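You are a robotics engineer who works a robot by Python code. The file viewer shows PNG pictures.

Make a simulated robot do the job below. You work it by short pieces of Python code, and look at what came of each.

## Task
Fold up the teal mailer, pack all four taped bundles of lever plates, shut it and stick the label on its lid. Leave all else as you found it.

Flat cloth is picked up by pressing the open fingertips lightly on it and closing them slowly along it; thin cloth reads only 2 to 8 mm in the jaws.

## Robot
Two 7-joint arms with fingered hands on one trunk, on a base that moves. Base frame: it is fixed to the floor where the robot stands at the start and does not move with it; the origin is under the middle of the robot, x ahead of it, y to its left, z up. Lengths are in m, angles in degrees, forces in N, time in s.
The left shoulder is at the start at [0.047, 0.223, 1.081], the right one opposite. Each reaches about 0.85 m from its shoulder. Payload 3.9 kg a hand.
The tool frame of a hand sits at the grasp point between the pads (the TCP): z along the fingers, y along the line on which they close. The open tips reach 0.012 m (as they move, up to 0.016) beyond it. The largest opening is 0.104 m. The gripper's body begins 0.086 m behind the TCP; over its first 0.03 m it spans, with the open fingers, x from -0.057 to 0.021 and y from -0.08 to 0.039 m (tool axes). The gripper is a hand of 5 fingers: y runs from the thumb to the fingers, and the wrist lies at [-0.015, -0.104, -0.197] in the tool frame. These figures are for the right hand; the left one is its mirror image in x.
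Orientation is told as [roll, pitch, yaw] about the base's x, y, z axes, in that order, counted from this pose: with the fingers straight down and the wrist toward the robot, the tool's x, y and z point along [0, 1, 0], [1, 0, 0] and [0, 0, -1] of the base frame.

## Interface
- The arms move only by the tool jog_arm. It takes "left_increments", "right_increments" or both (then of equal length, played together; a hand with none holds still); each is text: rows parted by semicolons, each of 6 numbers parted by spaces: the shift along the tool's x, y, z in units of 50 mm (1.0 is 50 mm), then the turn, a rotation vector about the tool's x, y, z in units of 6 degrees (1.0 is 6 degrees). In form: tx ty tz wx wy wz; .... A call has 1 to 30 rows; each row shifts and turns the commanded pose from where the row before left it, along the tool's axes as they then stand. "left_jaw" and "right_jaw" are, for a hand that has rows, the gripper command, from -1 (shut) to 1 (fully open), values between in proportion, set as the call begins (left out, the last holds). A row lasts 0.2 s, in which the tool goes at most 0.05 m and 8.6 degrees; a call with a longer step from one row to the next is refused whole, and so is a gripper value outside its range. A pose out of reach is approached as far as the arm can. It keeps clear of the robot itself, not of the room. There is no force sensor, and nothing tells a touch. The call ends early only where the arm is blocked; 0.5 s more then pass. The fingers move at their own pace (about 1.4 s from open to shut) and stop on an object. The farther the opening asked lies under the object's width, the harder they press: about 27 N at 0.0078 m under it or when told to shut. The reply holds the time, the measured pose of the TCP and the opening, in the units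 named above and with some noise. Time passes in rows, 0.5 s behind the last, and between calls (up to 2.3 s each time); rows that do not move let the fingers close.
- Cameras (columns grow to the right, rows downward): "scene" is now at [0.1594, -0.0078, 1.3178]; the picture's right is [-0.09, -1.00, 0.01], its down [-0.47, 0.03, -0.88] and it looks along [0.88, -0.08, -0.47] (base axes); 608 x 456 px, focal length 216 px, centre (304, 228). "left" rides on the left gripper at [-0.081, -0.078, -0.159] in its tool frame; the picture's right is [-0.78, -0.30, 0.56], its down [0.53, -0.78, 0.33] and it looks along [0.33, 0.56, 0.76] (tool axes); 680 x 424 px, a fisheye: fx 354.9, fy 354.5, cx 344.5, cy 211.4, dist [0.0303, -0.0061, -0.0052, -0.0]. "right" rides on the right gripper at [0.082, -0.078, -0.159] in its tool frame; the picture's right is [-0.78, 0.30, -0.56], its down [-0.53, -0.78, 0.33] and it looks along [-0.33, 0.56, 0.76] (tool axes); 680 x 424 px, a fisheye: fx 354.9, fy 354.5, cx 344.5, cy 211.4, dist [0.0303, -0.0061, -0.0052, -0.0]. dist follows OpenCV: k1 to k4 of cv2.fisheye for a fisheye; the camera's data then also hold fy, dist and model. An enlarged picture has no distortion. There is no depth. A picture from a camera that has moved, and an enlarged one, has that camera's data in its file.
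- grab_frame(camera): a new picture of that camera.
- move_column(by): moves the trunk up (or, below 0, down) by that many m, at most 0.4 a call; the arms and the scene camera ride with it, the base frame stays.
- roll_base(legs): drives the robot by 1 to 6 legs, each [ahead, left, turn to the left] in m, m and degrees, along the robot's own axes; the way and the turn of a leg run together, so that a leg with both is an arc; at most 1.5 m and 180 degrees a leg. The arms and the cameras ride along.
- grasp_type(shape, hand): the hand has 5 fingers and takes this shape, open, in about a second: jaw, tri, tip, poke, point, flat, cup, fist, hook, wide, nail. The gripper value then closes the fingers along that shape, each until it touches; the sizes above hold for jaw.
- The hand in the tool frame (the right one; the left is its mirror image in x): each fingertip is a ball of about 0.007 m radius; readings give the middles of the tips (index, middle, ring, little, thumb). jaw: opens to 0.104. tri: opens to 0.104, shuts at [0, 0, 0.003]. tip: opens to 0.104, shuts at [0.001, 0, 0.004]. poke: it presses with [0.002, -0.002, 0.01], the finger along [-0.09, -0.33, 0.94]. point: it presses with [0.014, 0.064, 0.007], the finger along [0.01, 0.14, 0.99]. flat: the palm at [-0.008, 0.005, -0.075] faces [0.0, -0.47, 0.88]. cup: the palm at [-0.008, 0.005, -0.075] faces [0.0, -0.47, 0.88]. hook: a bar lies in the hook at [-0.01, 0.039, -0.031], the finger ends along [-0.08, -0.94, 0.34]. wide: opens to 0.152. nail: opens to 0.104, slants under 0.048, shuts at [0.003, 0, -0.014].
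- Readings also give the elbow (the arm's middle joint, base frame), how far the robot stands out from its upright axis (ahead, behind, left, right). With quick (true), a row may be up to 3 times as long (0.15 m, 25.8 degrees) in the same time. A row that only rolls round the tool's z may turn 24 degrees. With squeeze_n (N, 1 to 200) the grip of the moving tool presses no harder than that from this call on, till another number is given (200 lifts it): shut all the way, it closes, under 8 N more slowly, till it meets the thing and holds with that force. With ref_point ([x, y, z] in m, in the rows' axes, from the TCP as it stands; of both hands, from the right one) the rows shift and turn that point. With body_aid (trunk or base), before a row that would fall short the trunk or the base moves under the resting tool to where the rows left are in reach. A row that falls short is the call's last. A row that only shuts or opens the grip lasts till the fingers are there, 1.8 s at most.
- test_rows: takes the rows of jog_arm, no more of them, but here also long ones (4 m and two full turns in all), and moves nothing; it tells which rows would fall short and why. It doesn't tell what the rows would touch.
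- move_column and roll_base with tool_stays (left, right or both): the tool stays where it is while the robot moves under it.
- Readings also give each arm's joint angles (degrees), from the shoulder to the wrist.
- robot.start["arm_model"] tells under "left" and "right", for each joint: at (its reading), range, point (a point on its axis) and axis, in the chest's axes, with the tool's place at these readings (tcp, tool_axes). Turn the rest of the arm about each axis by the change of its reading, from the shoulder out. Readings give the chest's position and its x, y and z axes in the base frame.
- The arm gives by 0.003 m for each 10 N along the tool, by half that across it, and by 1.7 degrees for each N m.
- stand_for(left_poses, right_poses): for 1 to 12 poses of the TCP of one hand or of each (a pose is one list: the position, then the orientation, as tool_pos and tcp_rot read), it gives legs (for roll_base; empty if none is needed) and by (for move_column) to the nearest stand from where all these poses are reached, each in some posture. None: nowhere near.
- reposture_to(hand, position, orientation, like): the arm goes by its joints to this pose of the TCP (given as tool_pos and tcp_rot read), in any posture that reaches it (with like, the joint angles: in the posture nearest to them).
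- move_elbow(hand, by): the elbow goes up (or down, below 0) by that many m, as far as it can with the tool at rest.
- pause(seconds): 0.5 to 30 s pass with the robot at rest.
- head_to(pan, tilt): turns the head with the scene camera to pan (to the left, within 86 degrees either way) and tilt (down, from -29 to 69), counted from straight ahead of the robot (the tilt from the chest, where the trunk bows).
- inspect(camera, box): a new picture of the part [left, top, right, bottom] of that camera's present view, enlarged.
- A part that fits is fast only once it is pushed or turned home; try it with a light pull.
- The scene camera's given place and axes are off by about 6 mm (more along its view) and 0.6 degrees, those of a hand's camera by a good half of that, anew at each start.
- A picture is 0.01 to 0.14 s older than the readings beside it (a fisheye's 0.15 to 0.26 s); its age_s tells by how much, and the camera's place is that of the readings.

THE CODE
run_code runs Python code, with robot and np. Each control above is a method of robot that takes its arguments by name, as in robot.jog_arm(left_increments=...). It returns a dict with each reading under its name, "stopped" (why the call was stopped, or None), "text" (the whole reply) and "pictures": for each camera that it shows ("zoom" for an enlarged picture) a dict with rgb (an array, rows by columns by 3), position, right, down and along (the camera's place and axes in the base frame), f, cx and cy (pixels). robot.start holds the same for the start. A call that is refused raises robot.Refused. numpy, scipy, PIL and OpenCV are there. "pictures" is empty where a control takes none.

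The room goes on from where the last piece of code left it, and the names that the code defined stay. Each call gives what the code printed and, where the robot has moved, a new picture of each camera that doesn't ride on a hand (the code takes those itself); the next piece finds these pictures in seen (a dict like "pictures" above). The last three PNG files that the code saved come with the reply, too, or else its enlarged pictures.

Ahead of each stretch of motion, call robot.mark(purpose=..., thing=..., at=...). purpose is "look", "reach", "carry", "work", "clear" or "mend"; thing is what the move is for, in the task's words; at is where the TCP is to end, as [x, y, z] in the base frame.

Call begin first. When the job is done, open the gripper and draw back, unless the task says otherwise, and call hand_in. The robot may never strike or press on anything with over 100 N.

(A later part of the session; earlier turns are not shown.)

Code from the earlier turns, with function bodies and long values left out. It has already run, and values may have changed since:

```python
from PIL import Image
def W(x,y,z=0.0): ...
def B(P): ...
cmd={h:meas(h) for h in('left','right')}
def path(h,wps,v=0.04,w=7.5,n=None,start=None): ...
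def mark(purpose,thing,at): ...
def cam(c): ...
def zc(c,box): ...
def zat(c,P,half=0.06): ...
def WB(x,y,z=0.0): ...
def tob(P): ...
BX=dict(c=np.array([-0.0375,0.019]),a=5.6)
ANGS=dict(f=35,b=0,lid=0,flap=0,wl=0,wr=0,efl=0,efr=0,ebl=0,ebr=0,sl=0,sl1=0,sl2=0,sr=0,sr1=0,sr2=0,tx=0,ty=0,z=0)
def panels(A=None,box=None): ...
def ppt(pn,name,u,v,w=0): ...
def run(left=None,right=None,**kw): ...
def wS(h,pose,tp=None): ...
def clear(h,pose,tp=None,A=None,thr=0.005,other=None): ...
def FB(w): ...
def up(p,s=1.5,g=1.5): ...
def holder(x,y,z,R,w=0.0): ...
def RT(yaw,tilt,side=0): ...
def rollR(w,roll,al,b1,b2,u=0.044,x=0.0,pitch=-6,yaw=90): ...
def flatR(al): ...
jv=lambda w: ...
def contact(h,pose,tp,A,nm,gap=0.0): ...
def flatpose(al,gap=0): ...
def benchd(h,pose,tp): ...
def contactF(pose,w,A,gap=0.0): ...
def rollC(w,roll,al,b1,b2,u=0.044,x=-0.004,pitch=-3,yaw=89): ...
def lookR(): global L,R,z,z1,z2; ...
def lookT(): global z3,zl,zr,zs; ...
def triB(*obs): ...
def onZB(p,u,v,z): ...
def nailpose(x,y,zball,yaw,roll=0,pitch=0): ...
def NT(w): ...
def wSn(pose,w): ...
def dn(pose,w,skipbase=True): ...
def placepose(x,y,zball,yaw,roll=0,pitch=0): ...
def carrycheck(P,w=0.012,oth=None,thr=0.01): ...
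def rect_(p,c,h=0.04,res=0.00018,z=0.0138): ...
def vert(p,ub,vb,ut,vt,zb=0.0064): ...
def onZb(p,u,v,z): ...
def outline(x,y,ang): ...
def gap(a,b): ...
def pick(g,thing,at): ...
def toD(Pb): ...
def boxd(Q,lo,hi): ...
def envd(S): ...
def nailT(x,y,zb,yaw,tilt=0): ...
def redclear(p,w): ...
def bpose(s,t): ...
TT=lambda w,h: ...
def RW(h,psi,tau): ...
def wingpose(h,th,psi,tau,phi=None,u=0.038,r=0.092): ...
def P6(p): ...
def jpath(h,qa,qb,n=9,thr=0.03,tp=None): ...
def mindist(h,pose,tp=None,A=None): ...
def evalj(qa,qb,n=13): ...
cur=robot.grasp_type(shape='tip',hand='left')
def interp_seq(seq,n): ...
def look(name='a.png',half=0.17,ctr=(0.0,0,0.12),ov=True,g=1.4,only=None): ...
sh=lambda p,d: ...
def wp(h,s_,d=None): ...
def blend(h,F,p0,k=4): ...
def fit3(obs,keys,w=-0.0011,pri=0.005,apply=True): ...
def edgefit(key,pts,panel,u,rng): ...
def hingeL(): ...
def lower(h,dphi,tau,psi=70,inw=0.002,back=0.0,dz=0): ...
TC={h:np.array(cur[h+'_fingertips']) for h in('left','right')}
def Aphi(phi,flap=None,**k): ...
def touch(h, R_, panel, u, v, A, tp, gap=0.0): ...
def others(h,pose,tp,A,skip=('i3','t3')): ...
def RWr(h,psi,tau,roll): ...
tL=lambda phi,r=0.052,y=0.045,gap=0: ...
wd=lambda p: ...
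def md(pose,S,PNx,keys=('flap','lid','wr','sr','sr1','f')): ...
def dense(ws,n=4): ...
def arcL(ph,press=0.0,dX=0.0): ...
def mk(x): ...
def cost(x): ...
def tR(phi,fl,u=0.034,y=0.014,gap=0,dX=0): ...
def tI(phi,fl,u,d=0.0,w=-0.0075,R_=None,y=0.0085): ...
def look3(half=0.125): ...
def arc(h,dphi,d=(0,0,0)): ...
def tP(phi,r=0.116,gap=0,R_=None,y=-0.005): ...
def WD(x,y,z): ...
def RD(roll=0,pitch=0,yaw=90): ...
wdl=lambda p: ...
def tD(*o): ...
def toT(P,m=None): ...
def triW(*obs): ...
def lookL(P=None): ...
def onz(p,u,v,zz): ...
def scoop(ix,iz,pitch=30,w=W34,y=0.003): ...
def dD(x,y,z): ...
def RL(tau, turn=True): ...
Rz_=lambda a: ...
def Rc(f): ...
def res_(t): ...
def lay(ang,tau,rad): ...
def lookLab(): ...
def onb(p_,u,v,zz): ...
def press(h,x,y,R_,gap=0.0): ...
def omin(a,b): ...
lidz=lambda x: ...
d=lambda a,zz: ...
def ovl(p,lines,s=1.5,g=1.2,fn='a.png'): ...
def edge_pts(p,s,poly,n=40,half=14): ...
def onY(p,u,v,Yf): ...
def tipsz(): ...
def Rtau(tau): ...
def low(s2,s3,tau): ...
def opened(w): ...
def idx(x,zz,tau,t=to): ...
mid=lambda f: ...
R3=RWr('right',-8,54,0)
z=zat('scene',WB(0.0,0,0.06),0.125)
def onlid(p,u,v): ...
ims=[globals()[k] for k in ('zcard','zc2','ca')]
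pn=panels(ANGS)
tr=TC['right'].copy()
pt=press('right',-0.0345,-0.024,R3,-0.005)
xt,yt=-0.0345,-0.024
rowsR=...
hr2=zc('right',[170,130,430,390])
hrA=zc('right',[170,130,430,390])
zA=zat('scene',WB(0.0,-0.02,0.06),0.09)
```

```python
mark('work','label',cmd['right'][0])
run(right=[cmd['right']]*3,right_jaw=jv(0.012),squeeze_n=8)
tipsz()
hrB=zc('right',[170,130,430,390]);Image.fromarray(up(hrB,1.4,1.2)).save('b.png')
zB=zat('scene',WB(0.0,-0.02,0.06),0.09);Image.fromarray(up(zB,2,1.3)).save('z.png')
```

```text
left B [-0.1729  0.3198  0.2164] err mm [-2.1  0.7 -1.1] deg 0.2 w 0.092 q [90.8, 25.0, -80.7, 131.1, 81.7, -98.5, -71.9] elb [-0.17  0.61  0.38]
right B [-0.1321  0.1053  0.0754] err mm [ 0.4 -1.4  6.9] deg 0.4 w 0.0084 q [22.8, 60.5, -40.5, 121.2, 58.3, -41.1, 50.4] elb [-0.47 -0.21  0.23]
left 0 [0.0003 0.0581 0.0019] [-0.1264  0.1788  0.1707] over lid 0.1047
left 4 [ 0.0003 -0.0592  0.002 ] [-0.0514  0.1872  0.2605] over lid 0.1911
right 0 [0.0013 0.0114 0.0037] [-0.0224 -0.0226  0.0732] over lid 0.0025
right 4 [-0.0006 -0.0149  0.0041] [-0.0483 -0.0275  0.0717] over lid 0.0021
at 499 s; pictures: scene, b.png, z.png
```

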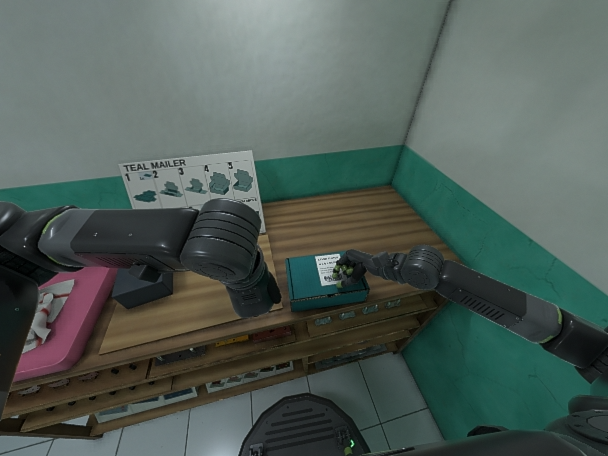

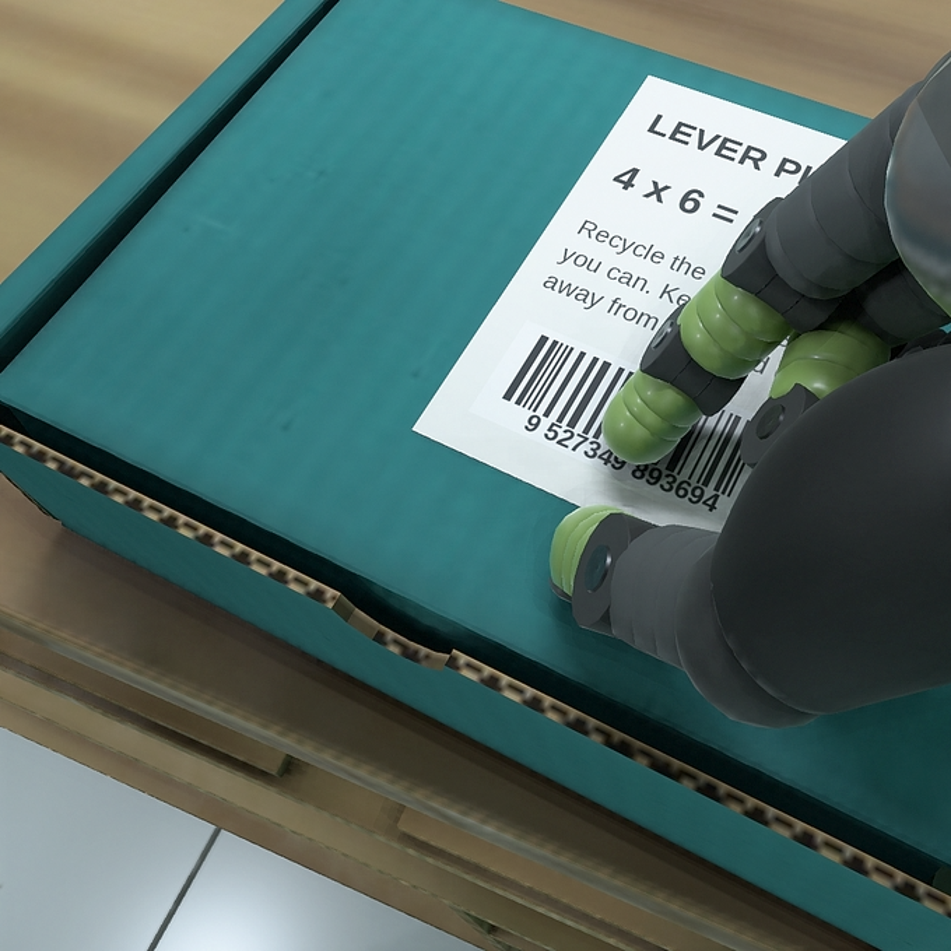

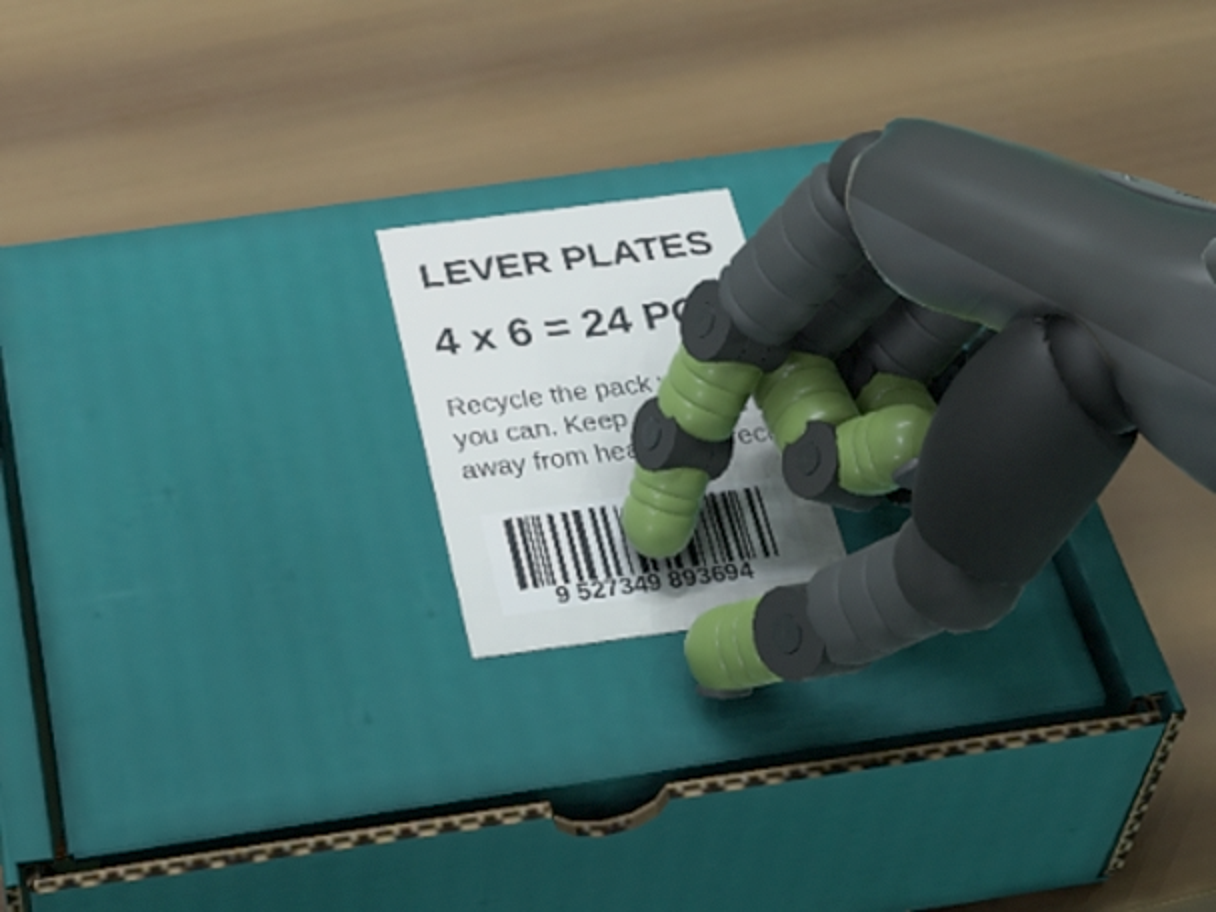

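```python
tr[0]=[0.0005,0.016,0.0038];tr[4]=[0,-0.0165,0.003]
spots=[(-0.012,-0.043),(-0.012,0.002),(0.031,0.001),(0.031,-0.044)]
prev=(xt,yt);rowsR=[]
for s in spots:
    m=lambda f:(prev[0]+(s[0]-prev[0])*f,prev[1]+(s[1]-prev[1])*f)
    rowsR+=[press('right',*prev,R3,0.004),press('right',*m(0.3),R3,0.010),press('right',*m(0.8),R3,0.009),press('right',*s,R3,0.003),press('right',*s,R3,-0.004),press('right',*s,R3,-0.007),press('right',*s,R3,-0.007)]
    print(s,[c for c in clear('right',rowsR[-1],tr,thr=0.006) if '-i3' not in c and '-t3' not in c],round(wd(rowsR[-1]),3))
    prev=s
run(right=rowsR,test=True)
```

```text
(-0.012, -0.043) [] 0.374
(-0.012, 0.002) [] 0.366
(0.031, 0.001) [] 0.404
(0.031, -0.044) [] 0.411
right n 28 end q [ 32.  54. -43. 106.  69. -44.  37.] maxerr 0.0002 q6min -49.0 elbow Y min -0.218 z min 0.198
every row is in reach
right fingertips at the last pose, as now bent (base frame): [[0.675, 0.117, 0.869], [0.671, 0.077, 0.906], [0.674, 0.058, 0.902], [0.677, 0.046, 0.901], [0.649, 0.107, 0.87]]
at 501 s; pictures: scene
```

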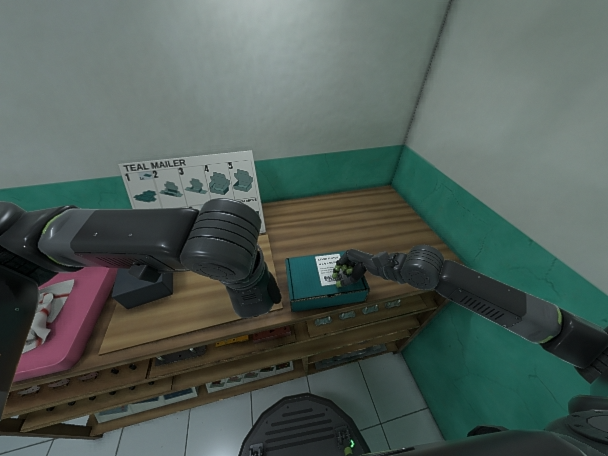

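```python
mark('work','label',rowsR[-1][0])
run(right=rowsR,right_jaw=jv(0.018),squeeze_n=200)
tipsz()
hrB=zc('right',[130,150,404,424]);Image.fromarray(up(hrB,1.4,1.2)).save('b.png')
z=zat('scene',WB(0.0,0,0.06),0.125);Image.fromarray(up(z,2,1.4)).save('z.png')
```

```text
left B [-0.1724  0.3198  0.2161] err mm [-1.6  0.7 -1.4] deg 0.1 w 0.092 q [90.8, 25.0, -80.6, 131.1, 81.8, -98.5, -71.9] elb [-0.16  0.6   0.38]
right B [-0.0664  0.0808  0.0772] err mm [ 2.4 -0.8  7.7] deg 0.7 w 0.0166 q [32.4, 54.8, -42.2, 107.2, 69.3, -43.5, 37.9] elb [-0.43 -0.2   0.22]
left 0 [0.0003 0.0581 0.0019] [-0.126   0.1788  0.1705] over lid 0.1045
left 4 [ 0.0003 -0.0592  0.002 ] [-0.0509  0.1872  0.2601] over lid 0.1907
right 0 [0.001  0.014  0.0039] [ 0.0477 -0.0416  0.0748] over lid 0.0008
right 4 [ 0.0014 -0.0174  0.0025] [ 0.0166 -0.0464  0.0758] over lid 0.0033
at 509 s; pictures: scene, b.png, z.png
```

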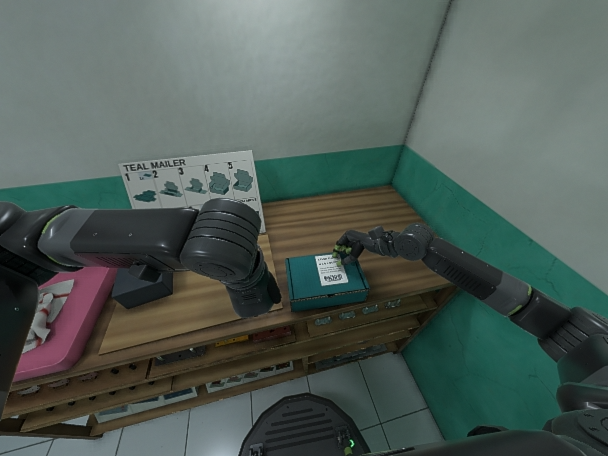

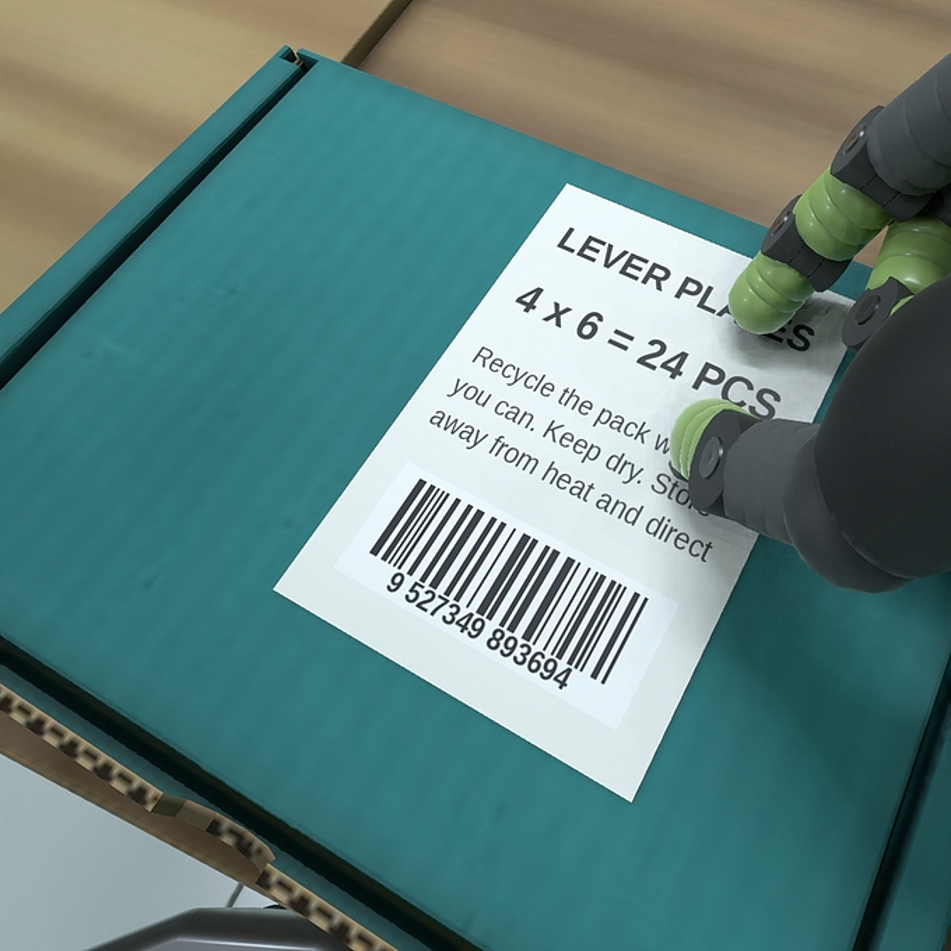

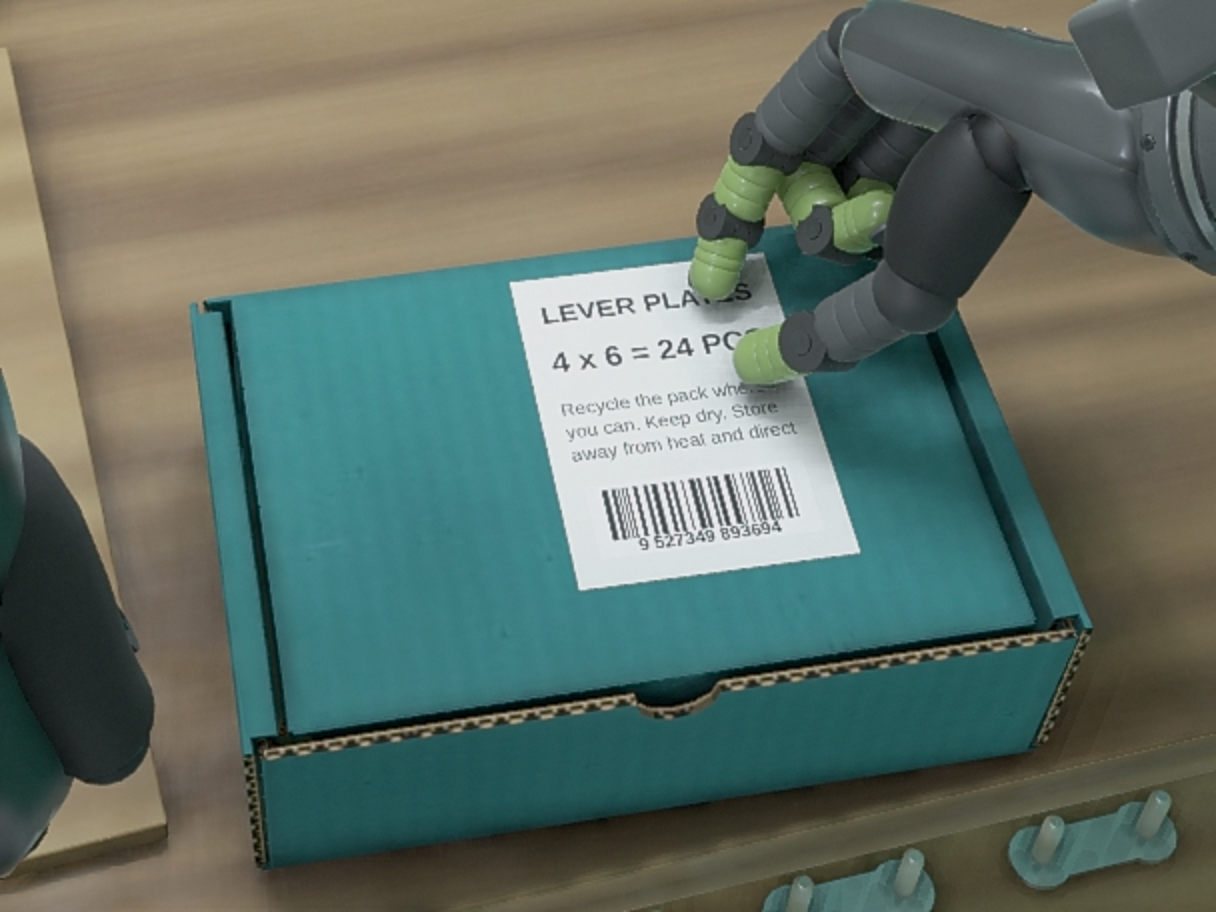

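```python
s=spots[-1]
u1=press('right',*s,R3,0.012)
Rend=(u1[0]+W(-0.03,-0.035,0.125)-W(0,0,0),R3)
rowsR=[u1]+path('right',[(u1[0]+W(-0.003,-0.008,0.045)-W(0,0,0),R3),Rend],v=0.035,start=u1)
tro=TC['right'].copy();tro[0]=[0.0,0.058,0.002];tro[4]=[0,-0.059,0.002]
print(B(Rend[0]),wd(Rend),[clear('right',p,tro,thr=0.006) for p in rowsR],omin(wS('right',Rend,tro),wS('left',cmd['left'])))
run(right=rowsR,test=True)
```

```text
[-0.0988  0.0466  0.2135] 0.3625172938164479 [[], [], [], [], [], []] (232, 't3', 'l1')
right n 6 end q [ 41.  67. -34. 118.  84. -56.  43.] maxerr 0.0000 q6min -56.0 elbow Y min -0.238 z min 0.224
every row is in reach
right fingertips at the last pose, as now bent (base frame): [[0.651, 0.074, 1.016], [0.652, 0.033, 1.051], [0.655, 0.015, 1.048], [0.658, 0.003, 1.047], [0.631, 0.066, 1.017]]
at 511 s; pictures: scene
```

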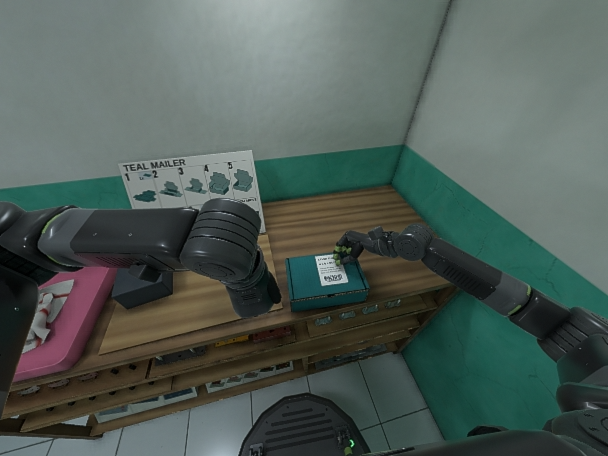

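```python
Rend=(u1[0]+W(-0.02,-0.01,0.125)-W(0,0,0),R3)
rowsR=[u1]+path('right',[Rend],v=0.033,start=u1)
mark('clear','label',rowsR[-1][0])
run(right=rowsR,right_jaw=1)
z=zat('scene',WB(0.0,0,0.05),0.125);Image.fromarray(up(z,2,1.4)).save('z.png')
hrF=zat('right',WB(0,0,0.06),0.14);Image.fromarray(up(hrF,1.5,1.3)).save('b.png')
hlF=cam('left');Image.fromarray(up(hlF,1.7,1.3)).save('a.png')
```

```text
left B [-0.1714  0.3187  0.2149] err mm [-0.6 -0.4 -2.6] deg 0.1 w 0.092 q [90.8, 25.0, -80.6, 131.1, 81.8, -98.5, -71.9] elb [-0.16  0.6   0.38]
right B [-0.0881  0.0718  0.2156] err mm [0.6 0.2 2.1] deg 0.1 w 0.0954 q [43.9, 62.1, -34.6, 118.3, 79.0, -59.1, 47.3] elb [-0.42 -0.23  0.27]
at 514 s; pictures: scene, z.png, b.png, a.png
```

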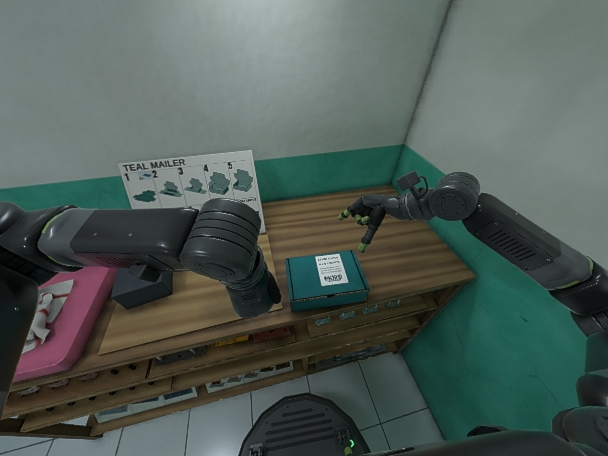

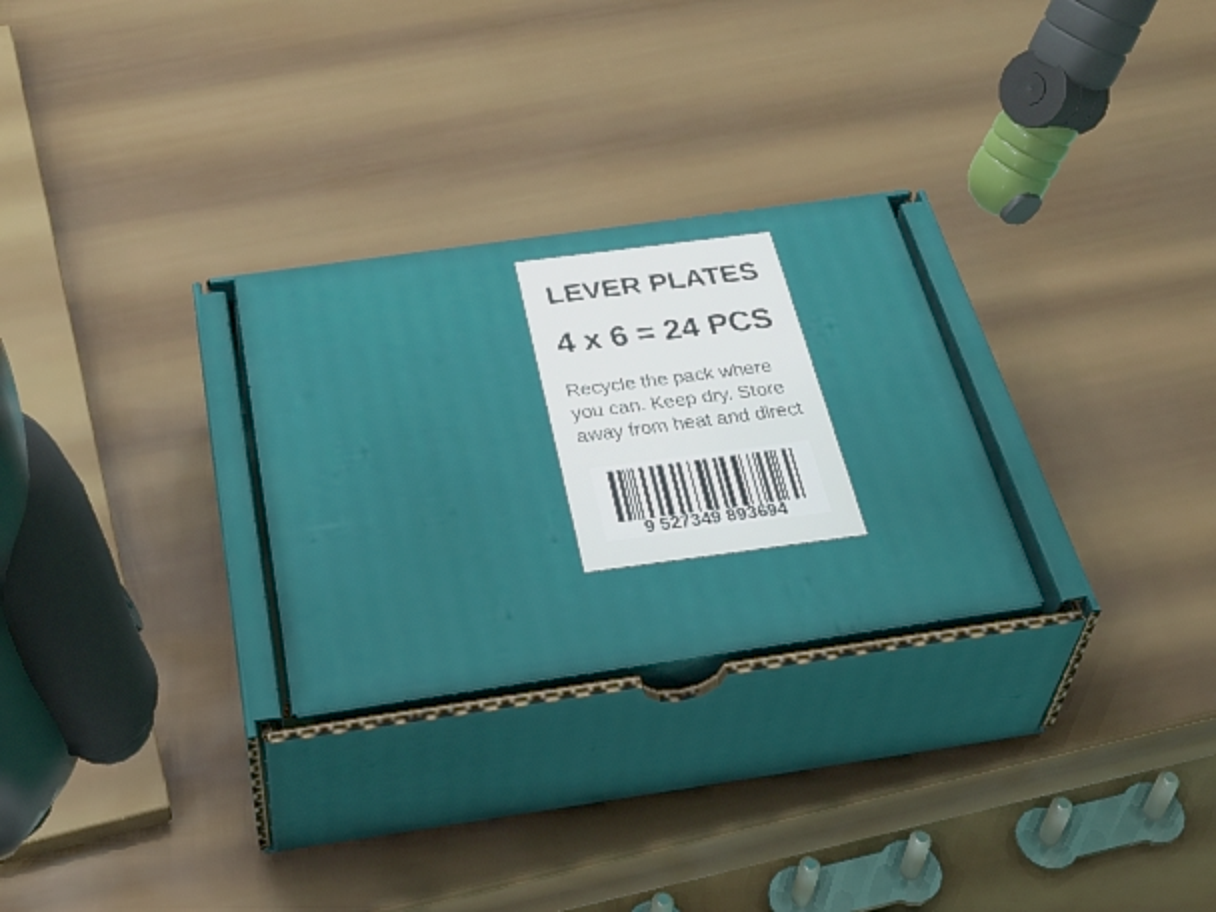

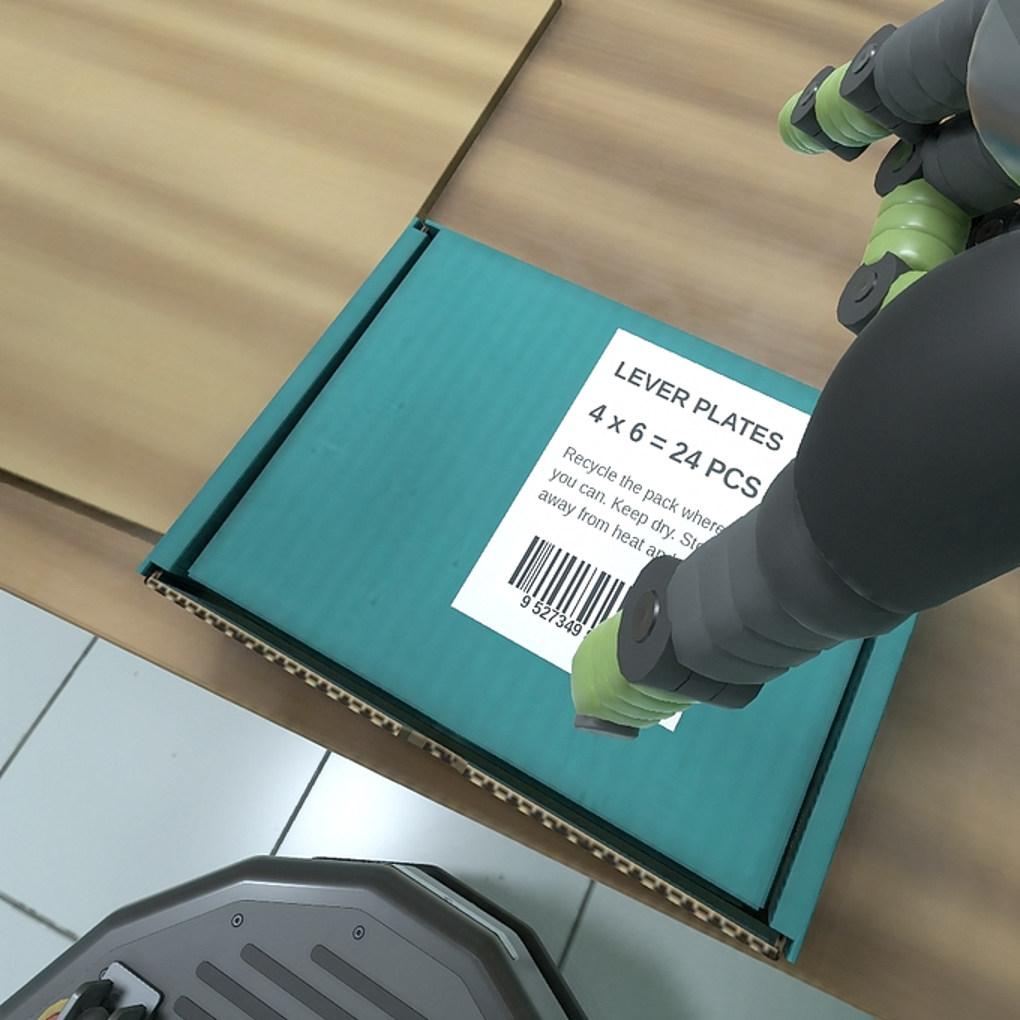

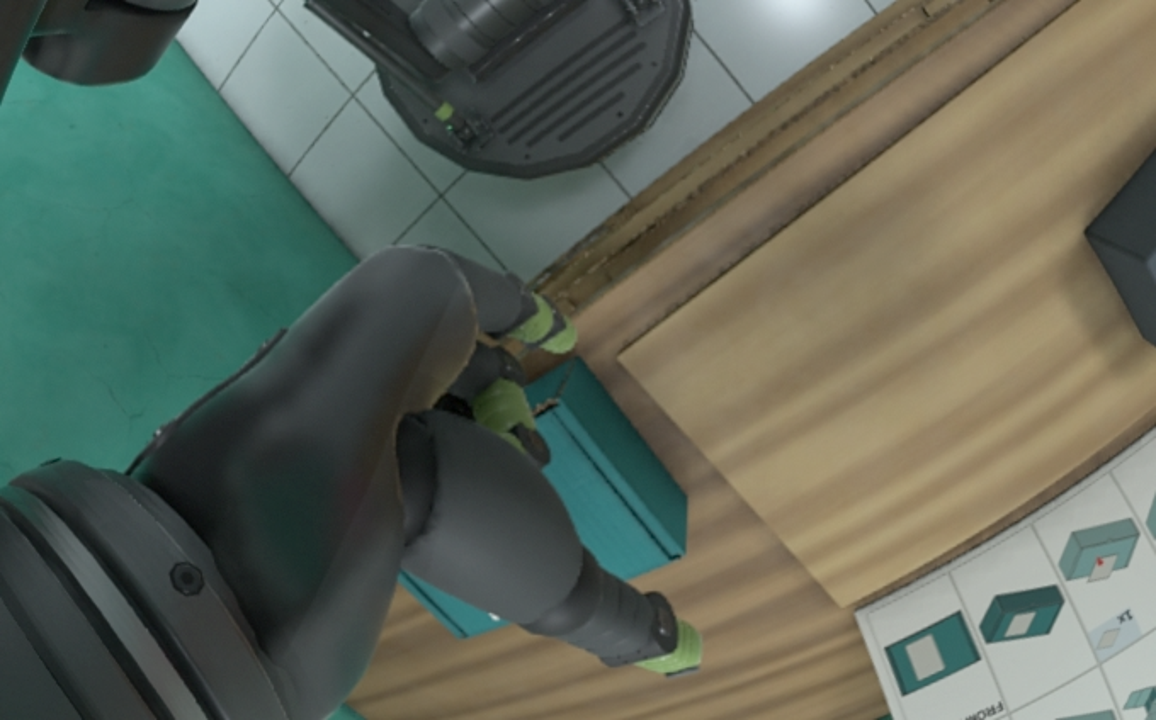

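```python
S0=robot.start['pictures']['scene'];Image.fromarray(up(S0,2,1.3)).save('a.png')
Sn=cam('scene');Image.fromarray(up(Sn,2,1.3)).save('b.png')
pn=panels(ANGS);print('front bottom corners',[B(ppt(pn,'f',0,s_*0.1045)).round(3) for s_ in(1,-1)])
print([onlid(z,u/2,v/2).round(4) for u,v in[(515,262),(770,232),(867,534),(584,573)]])
print(cur['left_gripper_width'],cur['right_gripper_width'])
```

```text
front bottom corners [array([-0.173,  0.031,  0.002]), array([-0.157,  0.24 ,  0.002])]
[array([0.0593, 0.016 , 0.0674]), array([ 0.0582, -0.0595,  0.0674]), array([-0.0401, -0.0585,  0.0629]), array([-0.0395,  0.0173,  0.0629])]
0.092 0.0954
at 516 s; pictures: a.png, b.png
```

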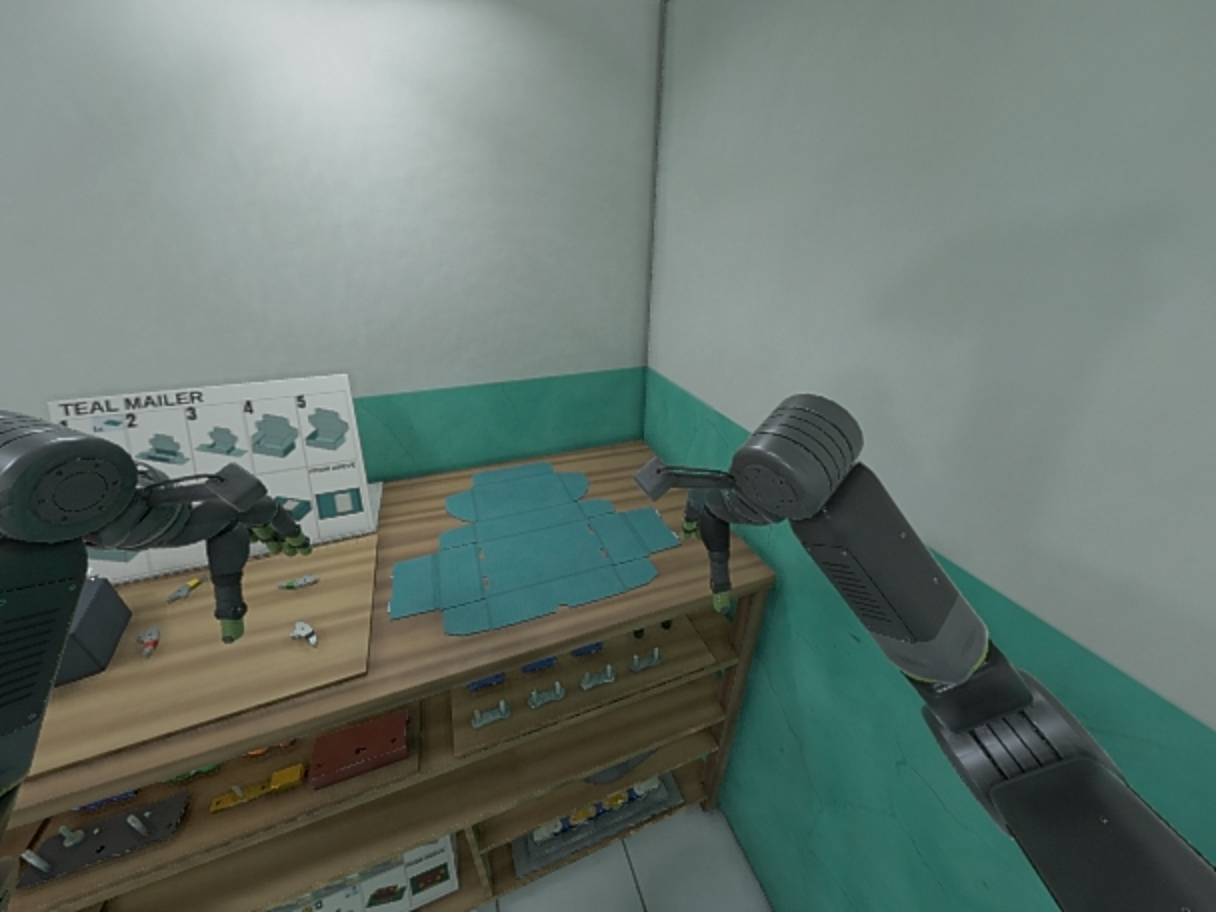

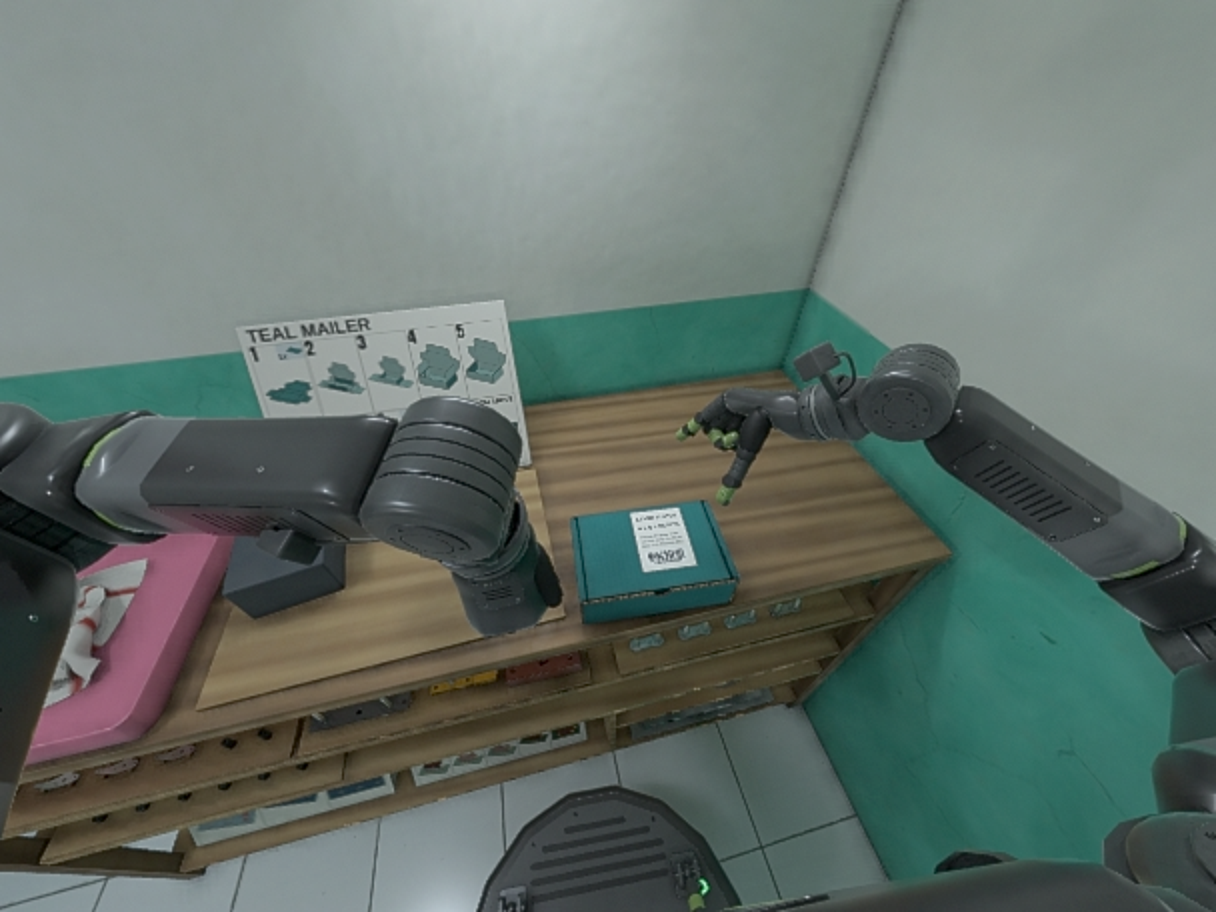

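Request:
hand_in()

```text
Handed in.
```

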